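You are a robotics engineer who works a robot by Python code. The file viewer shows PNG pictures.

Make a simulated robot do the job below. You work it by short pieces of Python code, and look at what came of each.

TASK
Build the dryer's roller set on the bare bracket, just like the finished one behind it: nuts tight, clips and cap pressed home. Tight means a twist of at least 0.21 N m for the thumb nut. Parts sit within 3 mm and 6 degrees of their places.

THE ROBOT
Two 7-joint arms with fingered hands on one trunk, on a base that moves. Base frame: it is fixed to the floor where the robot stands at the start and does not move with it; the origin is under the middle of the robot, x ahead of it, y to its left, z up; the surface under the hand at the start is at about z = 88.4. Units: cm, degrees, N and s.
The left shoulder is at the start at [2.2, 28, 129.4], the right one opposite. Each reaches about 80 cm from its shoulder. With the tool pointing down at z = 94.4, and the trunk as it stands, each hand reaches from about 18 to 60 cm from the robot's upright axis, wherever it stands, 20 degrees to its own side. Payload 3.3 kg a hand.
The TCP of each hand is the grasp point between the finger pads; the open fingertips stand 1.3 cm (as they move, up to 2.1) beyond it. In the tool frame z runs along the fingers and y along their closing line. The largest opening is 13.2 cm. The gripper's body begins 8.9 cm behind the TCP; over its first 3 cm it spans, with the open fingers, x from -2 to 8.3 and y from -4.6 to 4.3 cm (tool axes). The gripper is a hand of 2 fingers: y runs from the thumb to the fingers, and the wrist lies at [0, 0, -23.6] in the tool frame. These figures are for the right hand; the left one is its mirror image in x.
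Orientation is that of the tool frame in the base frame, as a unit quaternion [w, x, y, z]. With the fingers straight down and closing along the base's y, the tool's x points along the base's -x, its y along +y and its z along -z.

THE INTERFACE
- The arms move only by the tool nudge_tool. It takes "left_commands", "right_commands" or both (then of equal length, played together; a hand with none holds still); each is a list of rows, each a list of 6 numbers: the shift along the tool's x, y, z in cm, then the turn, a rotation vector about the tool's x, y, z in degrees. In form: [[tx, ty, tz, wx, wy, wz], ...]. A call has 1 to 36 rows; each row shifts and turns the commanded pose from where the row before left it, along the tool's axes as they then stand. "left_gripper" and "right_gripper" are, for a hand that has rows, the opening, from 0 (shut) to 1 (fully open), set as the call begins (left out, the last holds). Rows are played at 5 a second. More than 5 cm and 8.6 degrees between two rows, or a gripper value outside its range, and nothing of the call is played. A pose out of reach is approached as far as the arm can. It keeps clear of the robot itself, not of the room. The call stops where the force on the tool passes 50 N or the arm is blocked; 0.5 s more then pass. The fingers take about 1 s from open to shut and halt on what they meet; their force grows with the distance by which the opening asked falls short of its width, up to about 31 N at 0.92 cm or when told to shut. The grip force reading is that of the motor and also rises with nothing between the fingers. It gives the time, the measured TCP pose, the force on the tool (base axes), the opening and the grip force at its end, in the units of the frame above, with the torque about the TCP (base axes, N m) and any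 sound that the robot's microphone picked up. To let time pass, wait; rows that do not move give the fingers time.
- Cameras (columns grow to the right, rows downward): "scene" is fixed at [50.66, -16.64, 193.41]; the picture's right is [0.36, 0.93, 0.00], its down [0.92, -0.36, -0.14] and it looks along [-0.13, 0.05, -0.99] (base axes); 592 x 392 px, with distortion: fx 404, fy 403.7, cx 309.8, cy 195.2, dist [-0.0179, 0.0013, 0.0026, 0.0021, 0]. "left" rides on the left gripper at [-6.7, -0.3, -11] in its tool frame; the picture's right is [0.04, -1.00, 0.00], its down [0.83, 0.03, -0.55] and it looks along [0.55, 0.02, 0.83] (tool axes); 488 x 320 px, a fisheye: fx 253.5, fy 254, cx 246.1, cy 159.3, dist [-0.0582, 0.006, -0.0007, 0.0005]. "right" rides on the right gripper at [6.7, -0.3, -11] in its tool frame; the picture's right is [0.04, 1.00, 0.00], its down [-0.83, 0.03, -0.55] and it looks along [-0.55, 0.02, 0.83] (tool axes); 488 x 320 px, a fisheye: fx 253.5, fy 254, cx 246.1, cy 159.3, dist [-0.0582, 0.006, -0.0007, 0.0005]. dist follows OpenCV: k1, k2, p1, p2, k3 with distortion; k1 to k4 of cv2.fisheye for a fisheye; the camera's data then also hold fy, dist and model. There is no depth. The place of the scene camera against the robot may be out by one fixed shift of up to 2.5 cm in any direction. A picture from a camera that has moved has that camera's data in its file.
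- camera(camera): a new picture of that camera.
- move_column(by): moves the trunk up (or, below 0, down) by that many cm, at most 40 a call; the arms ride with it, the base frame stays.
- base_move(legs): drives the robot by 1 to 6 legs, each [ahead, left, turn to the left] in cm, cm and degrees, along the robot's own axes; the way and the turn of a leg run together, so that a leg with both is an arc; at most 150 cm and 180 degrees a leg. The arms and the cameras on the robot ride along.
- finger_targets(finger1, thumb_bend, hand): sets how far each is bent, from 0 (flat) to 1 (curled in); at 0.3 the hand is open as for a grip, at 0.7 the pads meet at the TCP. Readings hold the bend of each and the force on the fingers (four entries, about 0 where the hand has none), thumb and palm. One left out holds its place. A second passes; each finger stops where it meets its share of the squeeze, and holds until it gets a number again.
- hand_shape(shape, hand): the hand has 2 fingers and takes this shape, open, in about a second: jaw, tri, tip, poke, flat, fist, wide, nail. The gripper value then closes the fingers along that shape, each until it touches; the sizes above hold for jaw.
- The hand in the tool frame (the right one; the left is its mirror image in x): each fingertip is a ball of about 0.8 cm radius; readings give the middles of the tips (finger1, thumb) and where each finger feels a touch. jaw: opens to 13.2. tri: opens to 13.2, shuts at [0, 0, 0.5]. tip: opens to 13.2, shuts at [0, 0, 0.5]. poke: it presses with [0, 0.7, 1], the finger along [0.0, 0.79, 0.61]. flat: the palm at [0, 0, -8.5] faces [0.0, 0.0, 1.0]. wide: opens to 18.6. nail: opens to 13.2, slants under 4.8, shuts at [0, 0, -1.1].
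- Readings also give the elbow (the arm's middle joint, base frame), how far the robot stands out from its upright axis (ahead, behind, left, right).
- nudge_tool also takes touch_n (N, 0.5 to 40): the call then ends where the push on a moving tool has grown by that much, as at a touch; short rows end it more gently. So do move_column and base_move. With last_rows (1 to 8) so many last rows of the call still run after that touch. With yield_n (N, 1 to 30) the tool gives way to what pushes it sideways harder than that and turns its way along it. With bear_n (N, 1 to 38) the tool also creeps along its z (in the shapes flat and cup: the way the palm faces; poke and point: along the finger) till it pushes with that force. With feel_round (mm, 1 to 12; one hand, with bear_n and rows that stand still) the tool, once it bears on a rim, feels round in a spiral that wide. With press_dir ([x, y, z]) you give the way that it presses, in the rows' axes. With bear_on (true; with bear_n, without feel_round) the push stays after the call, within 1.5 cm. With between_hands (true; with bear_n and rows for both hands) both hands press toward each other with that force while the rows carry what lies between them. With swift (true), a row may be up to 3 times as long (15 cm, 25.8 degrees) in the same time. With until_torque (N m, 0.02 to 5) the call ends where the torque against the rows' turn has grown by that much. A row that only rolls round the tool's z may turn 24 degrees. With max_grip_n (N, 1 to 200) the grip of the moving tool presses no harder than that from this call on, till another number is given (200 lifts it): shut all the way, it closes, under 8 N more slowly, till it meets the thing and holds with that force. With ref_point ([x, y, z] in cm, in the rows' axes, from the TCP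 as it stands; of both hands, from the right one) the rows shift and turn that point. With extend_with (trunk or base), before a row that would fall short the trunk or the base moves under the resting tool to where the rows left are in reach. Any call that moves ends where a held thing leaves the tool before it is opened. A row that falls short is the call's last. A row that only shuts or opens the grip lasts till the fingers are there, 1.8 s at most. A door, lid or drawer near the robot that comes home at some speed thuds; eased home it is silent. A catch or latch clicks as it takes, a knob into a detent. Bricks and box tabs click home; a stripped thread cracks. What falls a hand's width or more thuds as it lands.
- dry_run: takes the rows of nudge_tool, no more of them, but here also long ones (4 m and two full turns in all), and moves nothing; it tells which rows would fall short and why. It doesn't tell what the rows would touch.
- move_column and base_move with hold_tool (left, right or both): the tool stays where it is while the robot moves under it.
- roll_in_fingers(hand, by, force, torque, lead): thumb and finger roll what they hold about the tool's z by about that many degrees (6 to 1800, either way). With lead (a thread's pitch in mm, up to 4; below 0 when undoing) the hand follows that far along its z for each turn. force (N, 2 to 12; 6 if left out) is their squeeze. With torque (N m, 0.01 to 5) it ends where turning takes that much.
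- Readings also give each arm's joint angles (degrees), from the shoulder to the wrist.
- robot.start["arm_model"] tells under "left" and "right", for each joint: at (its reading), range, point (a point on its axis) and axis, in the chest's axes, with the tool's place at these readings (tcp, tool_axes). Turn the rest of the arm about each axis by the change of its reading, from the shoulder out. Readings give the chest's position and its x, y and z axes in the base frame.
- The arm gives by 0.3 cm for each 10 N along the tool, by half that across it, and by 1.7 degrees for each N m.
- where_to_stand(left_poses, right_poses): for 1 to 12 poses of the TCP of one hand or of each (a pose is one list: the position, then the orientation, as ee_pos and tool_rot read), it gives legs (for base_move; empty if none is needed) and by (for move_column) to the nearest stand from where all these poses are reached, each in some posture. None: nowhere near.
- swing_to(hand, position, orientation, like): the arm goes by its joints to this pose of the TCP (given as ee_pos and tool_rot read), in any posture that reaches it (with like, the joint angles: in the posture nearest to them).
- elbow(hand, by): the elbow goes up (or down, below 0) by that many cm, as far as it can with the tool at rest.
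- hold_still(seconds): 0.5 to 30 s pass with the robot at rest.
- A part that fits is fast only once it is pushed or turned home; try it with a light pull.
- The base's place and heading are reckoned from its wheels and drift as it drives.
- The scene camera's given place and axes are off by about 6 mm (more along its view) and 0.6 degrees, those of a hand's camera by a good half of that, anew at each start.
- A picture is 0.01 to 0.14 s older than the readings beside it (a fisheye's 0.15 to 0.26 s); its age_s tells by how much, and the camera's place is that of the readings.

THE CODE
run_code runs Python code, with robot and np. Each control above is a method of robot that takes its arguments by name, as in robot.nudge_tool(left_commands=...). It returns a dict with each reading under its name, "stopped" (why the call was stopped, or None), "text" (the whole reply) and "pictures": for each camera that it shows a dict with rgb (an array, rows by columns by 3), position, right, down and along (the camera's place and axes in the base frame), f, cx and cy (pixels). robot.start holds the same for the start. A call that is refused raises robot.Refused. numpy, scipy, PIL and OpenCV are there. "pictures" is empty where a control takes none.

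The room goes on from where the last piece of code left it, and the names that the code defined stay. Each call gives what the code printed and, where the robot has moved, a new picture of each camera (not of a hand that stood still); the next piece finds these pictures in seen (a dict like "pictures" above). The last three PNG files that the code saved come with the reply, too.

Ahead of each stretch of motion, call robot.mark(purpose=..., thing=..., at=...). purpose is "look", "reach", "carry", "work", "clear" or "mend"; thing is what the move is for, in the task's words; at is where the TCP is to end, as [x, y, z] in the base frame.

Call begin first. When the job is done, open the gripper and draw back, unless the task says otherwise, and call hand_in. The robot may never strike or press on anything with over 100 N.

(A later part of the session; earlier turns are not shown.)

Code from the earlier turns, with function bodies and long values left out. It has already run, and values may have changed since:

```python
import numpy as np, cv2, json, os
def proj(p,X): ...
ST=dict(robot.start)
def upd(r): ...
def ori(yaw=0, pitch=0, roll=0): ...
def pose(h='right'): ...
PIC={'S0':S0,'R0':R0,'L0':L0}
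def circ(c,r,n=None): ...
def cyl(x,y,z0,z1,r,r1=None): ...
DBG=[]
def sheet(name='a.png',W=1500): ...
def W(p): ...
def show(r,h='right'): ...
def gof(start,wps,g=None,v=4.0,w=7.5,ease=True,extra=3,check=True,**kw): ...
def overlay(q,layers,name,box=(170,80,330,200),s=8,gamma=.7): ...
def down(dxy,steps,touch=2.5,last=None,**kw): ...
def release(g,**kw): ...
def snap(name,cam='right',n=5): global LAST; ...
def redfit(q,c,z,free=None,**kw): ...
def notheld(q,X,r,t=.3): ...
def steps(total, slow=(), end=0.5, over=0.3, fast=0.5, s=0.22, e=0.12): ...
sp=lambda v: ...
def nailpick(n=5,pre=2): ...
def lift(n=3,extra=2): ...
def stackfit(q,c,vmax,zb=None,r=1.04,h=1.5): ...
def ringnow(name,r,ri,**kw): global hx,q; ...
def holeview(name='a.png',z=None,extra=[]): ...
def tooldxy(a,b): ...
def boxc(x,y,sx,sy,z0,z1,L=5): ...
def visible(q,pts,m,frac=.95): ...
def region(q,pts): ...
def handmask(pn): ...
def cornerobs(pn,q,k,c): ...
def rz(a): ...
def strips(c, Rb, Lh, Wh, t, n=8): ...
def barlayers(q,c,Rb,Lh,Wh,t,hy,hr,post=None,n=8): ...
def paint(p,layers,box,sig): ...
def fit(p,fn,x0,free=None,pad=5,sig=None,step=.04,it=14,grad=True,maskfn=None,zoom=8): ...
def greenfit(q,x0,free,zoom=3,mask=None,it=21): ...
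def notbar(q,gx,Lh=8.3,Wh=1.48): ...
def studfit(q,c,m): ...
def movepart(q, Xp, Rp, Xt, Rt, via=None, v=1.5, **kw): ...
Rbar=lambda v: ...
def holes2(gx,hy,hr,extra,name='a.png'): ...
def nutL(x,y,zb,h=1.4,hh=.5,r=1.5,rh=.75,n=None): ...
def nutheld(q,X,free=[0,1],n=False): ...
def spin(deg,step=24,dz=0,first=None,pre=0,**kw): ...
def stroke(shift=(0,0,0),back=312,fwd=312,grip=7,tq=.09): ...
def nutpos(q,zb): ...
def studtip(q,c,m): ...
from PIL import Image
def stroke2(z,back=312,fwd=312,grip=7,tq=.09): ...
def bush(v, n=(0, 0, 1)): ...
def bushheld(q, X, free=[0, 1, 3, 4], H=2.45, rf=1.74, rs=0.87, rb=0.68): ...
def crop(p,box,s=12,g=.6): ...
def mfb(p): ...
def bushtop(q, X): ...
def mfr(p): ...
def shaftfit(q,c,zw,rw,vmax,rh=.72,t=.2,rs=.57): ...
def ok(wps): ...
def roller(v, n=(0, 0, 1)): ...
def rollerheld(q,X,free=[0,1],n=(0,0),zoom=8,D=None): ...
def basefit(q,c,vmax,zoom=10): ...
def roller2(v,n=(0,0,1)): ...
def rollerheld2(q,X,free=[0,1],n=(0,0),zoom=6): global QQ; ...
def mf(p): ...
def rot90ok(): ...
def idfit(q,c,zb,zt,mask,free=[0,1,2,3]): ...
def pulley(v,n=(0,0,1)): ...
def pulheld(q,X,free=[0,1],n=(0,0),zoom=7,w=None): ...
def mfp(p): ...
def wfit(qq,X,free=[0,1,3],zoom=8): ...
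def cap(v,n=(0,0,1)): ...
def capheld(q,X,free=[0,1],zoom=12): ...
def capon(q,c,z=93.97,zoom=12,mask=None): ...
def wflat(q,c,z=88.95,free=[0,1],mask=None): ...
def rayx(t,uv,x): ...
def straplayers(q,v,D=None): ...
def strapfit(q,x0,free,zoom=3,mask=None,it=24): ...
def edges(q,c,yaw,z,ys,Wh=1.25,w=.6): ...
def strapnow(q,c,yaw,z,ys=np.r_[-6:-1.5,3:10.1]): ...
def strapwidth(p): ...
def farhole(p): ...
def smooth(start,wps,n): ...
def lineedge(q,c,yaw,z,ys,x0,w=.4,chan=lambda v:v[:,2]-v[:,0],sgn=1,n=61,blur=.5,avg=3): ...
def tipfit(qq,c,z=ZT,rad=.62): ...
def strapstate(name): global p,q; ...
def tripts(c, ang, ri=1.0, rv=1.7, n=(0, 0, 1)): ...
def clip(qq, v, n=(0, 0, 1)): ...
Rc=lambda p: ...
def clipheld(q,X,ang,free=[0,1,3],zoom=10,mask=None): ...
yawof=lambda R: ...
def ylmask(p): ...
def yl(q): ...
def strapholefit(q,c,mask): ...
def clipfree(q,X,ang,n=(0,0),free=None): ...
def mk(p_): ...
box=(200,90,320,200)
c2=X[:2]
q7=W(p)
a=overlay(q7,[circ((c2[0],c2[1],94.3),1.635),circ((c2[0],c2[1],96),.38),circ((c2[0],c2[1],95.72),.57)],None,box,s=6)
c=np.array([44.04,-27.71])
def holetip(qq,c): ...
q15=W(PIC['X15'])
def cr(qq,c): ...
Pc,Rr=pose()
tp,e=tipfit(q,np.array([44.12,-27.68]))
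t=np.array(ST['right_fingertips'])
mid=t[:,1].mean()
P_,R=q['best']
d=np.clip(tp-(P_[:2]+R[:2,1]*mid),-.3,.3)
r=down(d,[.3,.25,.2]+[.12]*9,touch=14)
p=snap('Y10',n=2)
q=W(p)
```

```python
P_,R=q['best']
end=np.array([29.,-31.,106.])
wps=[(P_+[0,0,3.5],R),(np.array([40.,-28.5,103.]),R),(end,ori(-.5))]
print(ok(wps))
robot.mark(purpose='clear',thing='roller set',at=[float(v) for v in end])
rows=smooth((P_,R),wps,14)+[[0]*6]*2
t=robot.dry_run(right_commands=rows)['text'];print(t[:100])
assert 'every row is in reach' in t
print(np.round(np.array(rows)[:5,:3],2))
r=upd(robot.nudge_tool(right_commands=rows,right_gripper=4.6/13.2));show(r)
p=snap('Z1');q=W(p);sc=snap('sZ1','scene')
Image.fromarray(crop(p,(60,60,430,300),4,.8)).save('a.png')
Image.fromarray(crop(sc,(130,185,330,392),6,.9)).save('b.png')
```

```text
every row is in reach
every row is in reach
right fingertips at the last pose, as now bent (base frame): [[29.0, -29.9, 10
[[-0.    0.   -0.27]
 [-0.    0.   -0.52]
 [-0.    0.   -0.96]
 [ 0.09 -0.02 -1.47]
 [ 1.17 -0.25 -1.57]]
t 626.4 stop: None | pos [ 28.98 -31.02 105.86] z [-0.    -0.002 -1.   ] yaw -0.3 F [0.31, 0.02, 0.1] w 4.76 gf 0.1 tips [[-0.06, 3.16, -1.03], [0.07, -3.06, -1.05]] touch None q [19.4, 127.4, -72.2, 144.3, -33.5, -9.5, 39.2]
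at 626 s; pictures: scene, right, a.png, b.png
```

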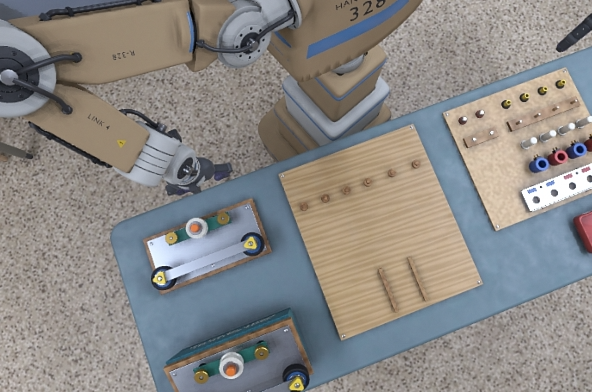

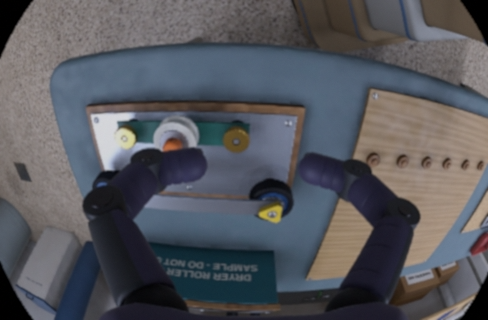

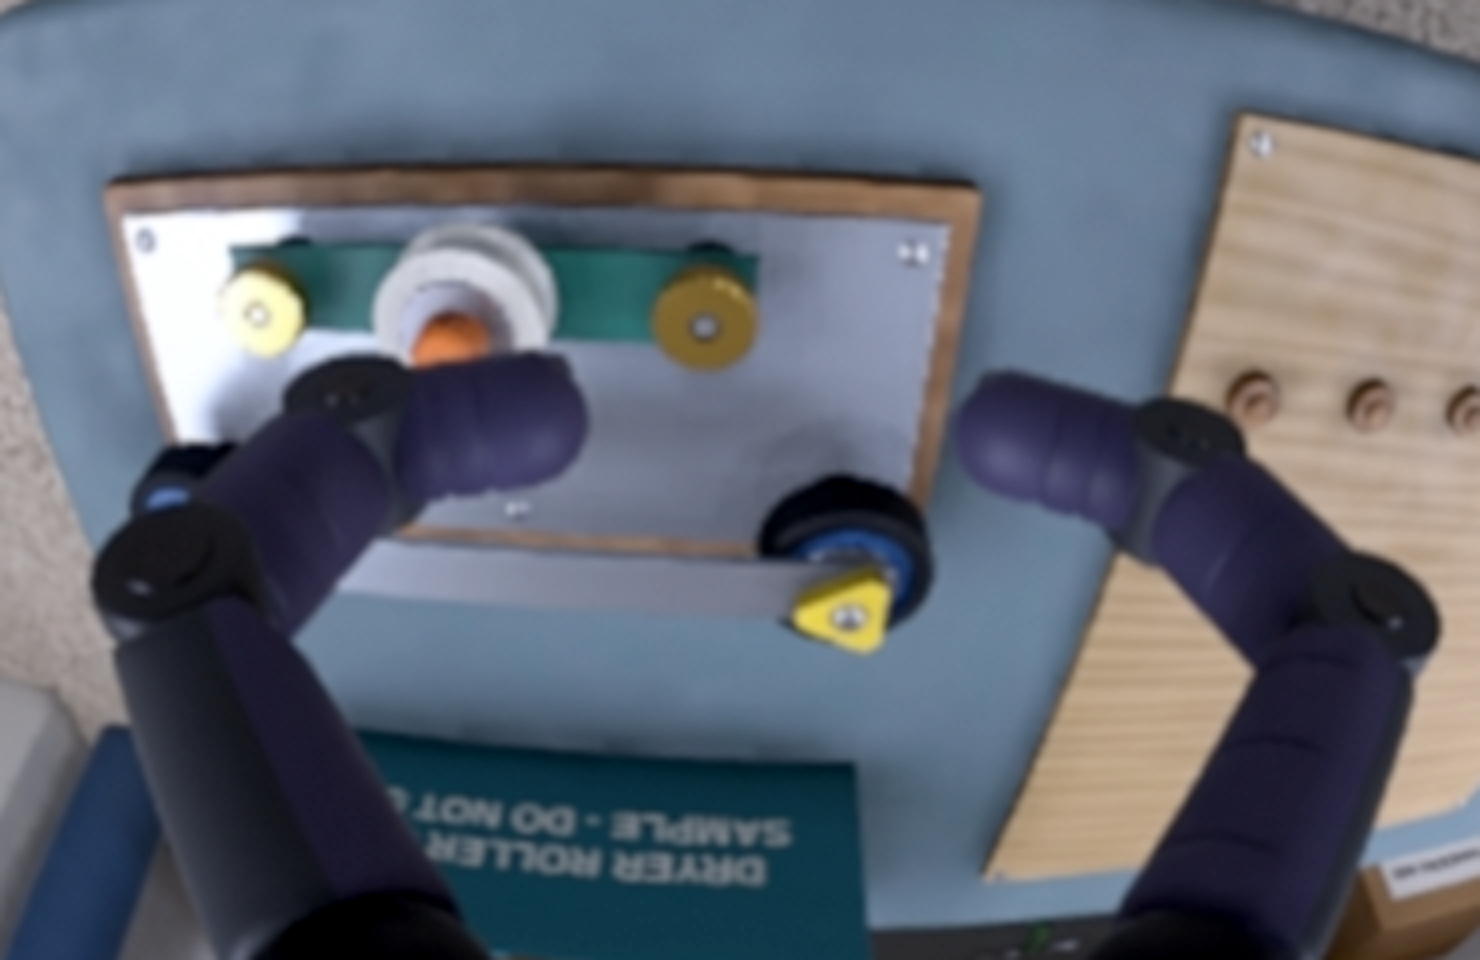

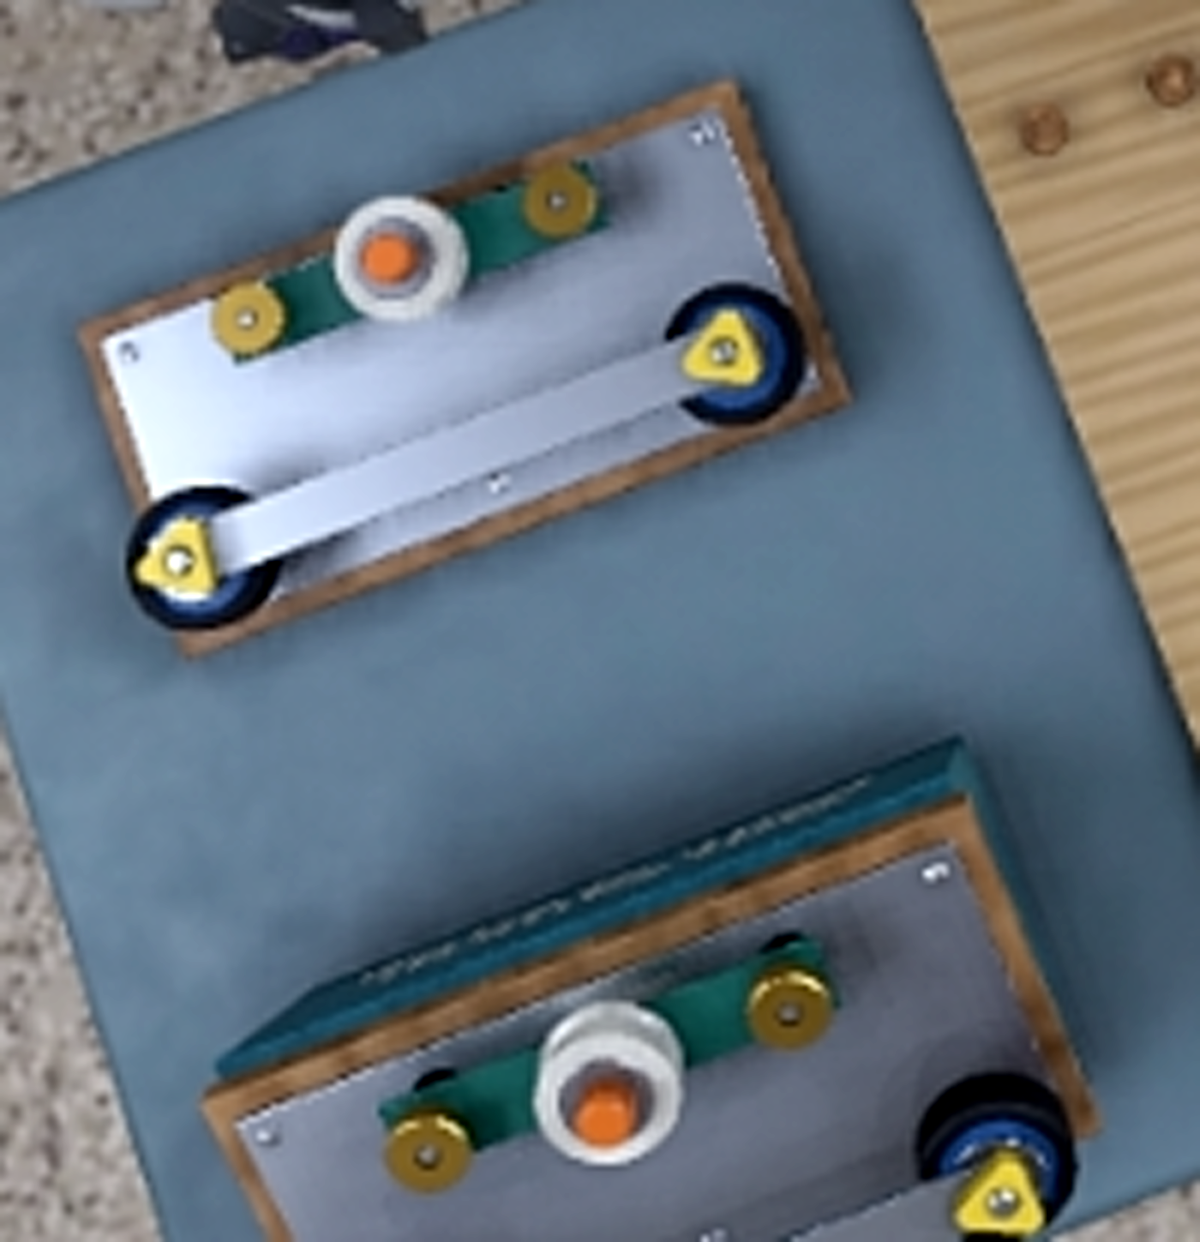

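```python
print([k for k in PIC])
sc=snap('sZ2','scene',n=12)
def hit(p,uv,z):
    from scipy.optimize import least_squares
    return least_squares(lambda v:proj(p,np.array([[v[0],v[1],z]]))[0]-uv,[50,-30]).x
def yl2(p):
    d=dict(p);I=p['rgb'].astype(float);y=np.clip((np.minimum(I[...,0],I[...,1])-I[...,2])*1.8,0,255);d['rgb']=np.dstack([y,y,y]).astype(np.uint8);return d
for nm,uv,z in [('R',(160,278.6),94.85),('L',(250.7,244),94.85),('M',(297,385),107.)]:
    c_=hit(sc,np.array(uv),z+.78)
    for a0 in(-98,-84):
        v,e=fit(yl2(sc),lambda v:[np.vstack([tripts(np.array([v[0],v[1],v[2]+.78]),v[3],1.06*v[4],1.62*v[4],np.array([0,0,1.])),tripts(np.array([v[0],v[1],v[2]]),v[3],1.06*v[4],1.62*v[4],np.array([0,0,1.]))]),tripts(np.array([v[0],v[1],v[2]+.78]),v[3],1.06*v[4],1.62*v[4],np.array([0,0,1.])),circ((v[0],v[1],v[2]+.78),.61*v[4])],[*c_,z,a0,1],free=[0,1,3,4],pad=2,it=24,step=[.05,.05,.05,2,.03],zoom=10,grad=False)
        print(nm,v,e)
# bracket and sample directions from the nuts
for nm,a,b,z in [('mine',(171.2,238.0),(222.9,218.6),92.5),('sample',(201.3,377.6),(261.5,353.8),104.5)]:
    A,B=hit(sc,np.array(a)-.4,z),hit(sc,np.array(b)-.4,z);print(nm,A,B,np.linalg.norm(A-B),np.degrees(np.arctan2(*(A-B)[::-1])))
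print('hand L',clipfree(q,[44.1,-27.7,94.85],-90,(0,0),free=[0,1,3]))
sheet('a.png')
s0=robot.start['pictures']['scene']['rgb']
Image.fromarray(np.hstack([s0,sc['rgb']])).save('b.png')
```

```text
['S0', 'R0', 'L0', 'R1', 'R2', 'S1', 'R3', 'A1', 'A2', 'A2b', 'A3', 'A4', 'A5', 'B1', 'B2', 'B3', 'B4', 'C1', 'C2', 'C3', 'C4', 'C5', 'D1', 'D2', 'D3', 'D4', 'E1', 'E2', 'E3', 'E4', 'F1', 'F2', 'F3', 'F4', 'F5', 'G1', 'G2', 'G3', 'G4', 'G5', 'G6', 'G7', 'G8', 'G9', 'H1', 'H2', 'H3', 'H4', 'H5', 'H6', 'H7', 'H8', 'S2', 'I1', 'I2', 'I3', 'I4', 'I5', 'I6', 'J1', 'J2', 'J3', 'J4', 'J5', 'J6', 'J7', 'J8', 'J9', 'J10', 'J11', 'J12', 'K1', 'K2', 'K3', 'K4', 'K5', 'K6', 'K7', 'K8a', 'K8', 'K9', 'K10', 'K11', 'K12', 'K13', 'K14', 'K15', 'L1', 'L2', 'L3', 'L4', 'M1', 'M2', 'M3', 'M4', 'N1', 'N2', 'N3', 'N4', 'O1', 'O2', 'O3', 'O4', 'O5', 'P1', 'P2', 'P3', 'P4', 'P5', 'P6', 'P7', 'P8', 'Q1', 'Q2', 'Q3', 'Q4', 'Q5', 'R4', 'R5', 'R6', 'R7', 'R8', 'T1', 'T2', 'T3', 'T4', 'T5', 'T6', 'T7', 'T8', 'U1', 'U2', 'U3', 'U4', 'U5', 'U6', 'V1', 'V2', 'V3', 'V4', 'V5', 'V6', 'W1', 'W2', 'W3', 'W4', 'W5', 'W6', 'W7', 'W8', 'W9', 'W10', 'W11', 'W12', 'W13', 'W14', 'X1', 'X2', 'X3', 'X4', 'X5', 'X6', 'X7', 'X8', 'X9', 'X10', 'X11', 'X12', 'X13', 'X14', 'X15', 'sX15', 'Y1', 'Y2', 'Y3', 'Y4', 'Y5', 'Y6', 'Y7', 'Y8', 'Y9', 'Y10', 'Z1', 'sZ1']
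R [ 43.058 -52.228  94.85  -93.992   0.949] 22.1
R [ 43.057 -52.227  94.85  -94.076   0.949] 22.0
L [ 43.17  -29.157  94.85  -88.774   0.959] 24.4
L [ 43.167 -29.164  94.85  -88.634   0.956] 24.1
M [ 74.019 -28.594 107.    -87.072   0.888] 37.1
M [ 74.018 -28.594 107.    -87.046   0.886] 37.1
mine [ 34.45355898 -47.57064661] [ 34.56523646 -33.8881666 ] 13.68293576330511 -90.46764227113529
sample [ 66.2987221  -47.22660446] [ 66.34915086 -33.76446522] 13.46223369515546 -90.21462720828603
hand L (array([ 44.16 , -27.666,  94.85 , -86.915,   0.   ,   0.   ]), 41.7)
at 626 s; pictures: a.png, b.png
```

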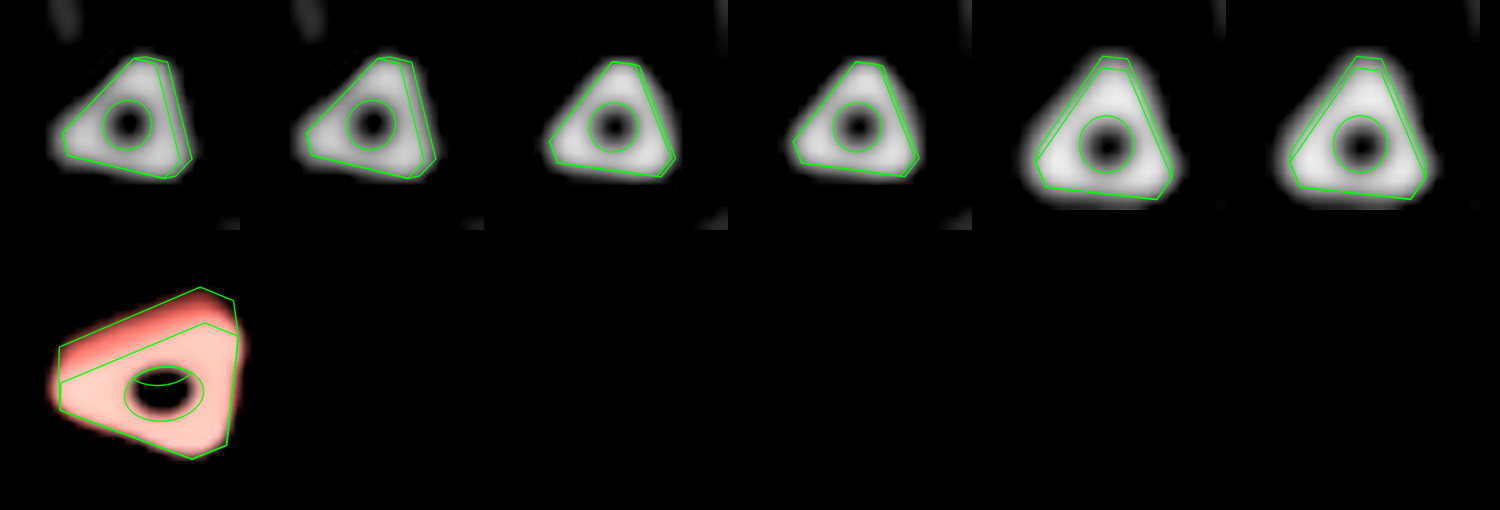

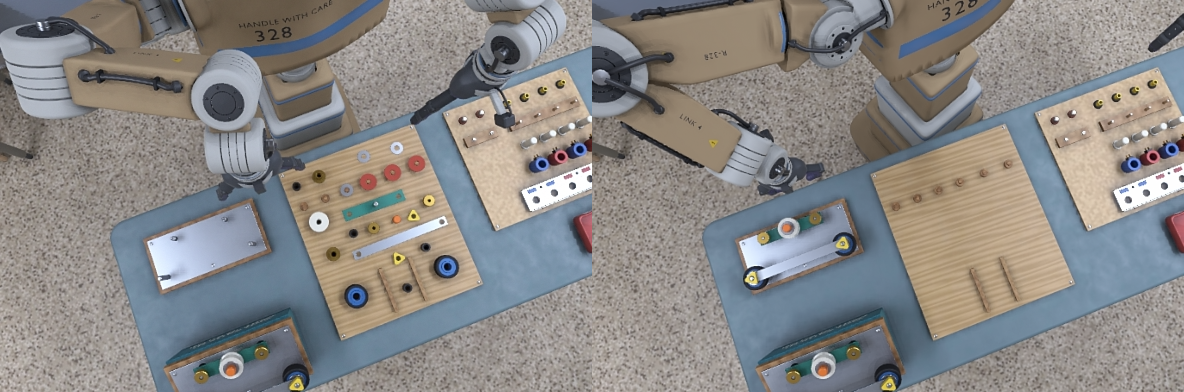

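Request:
hand_in()

```text
Handed in.
```

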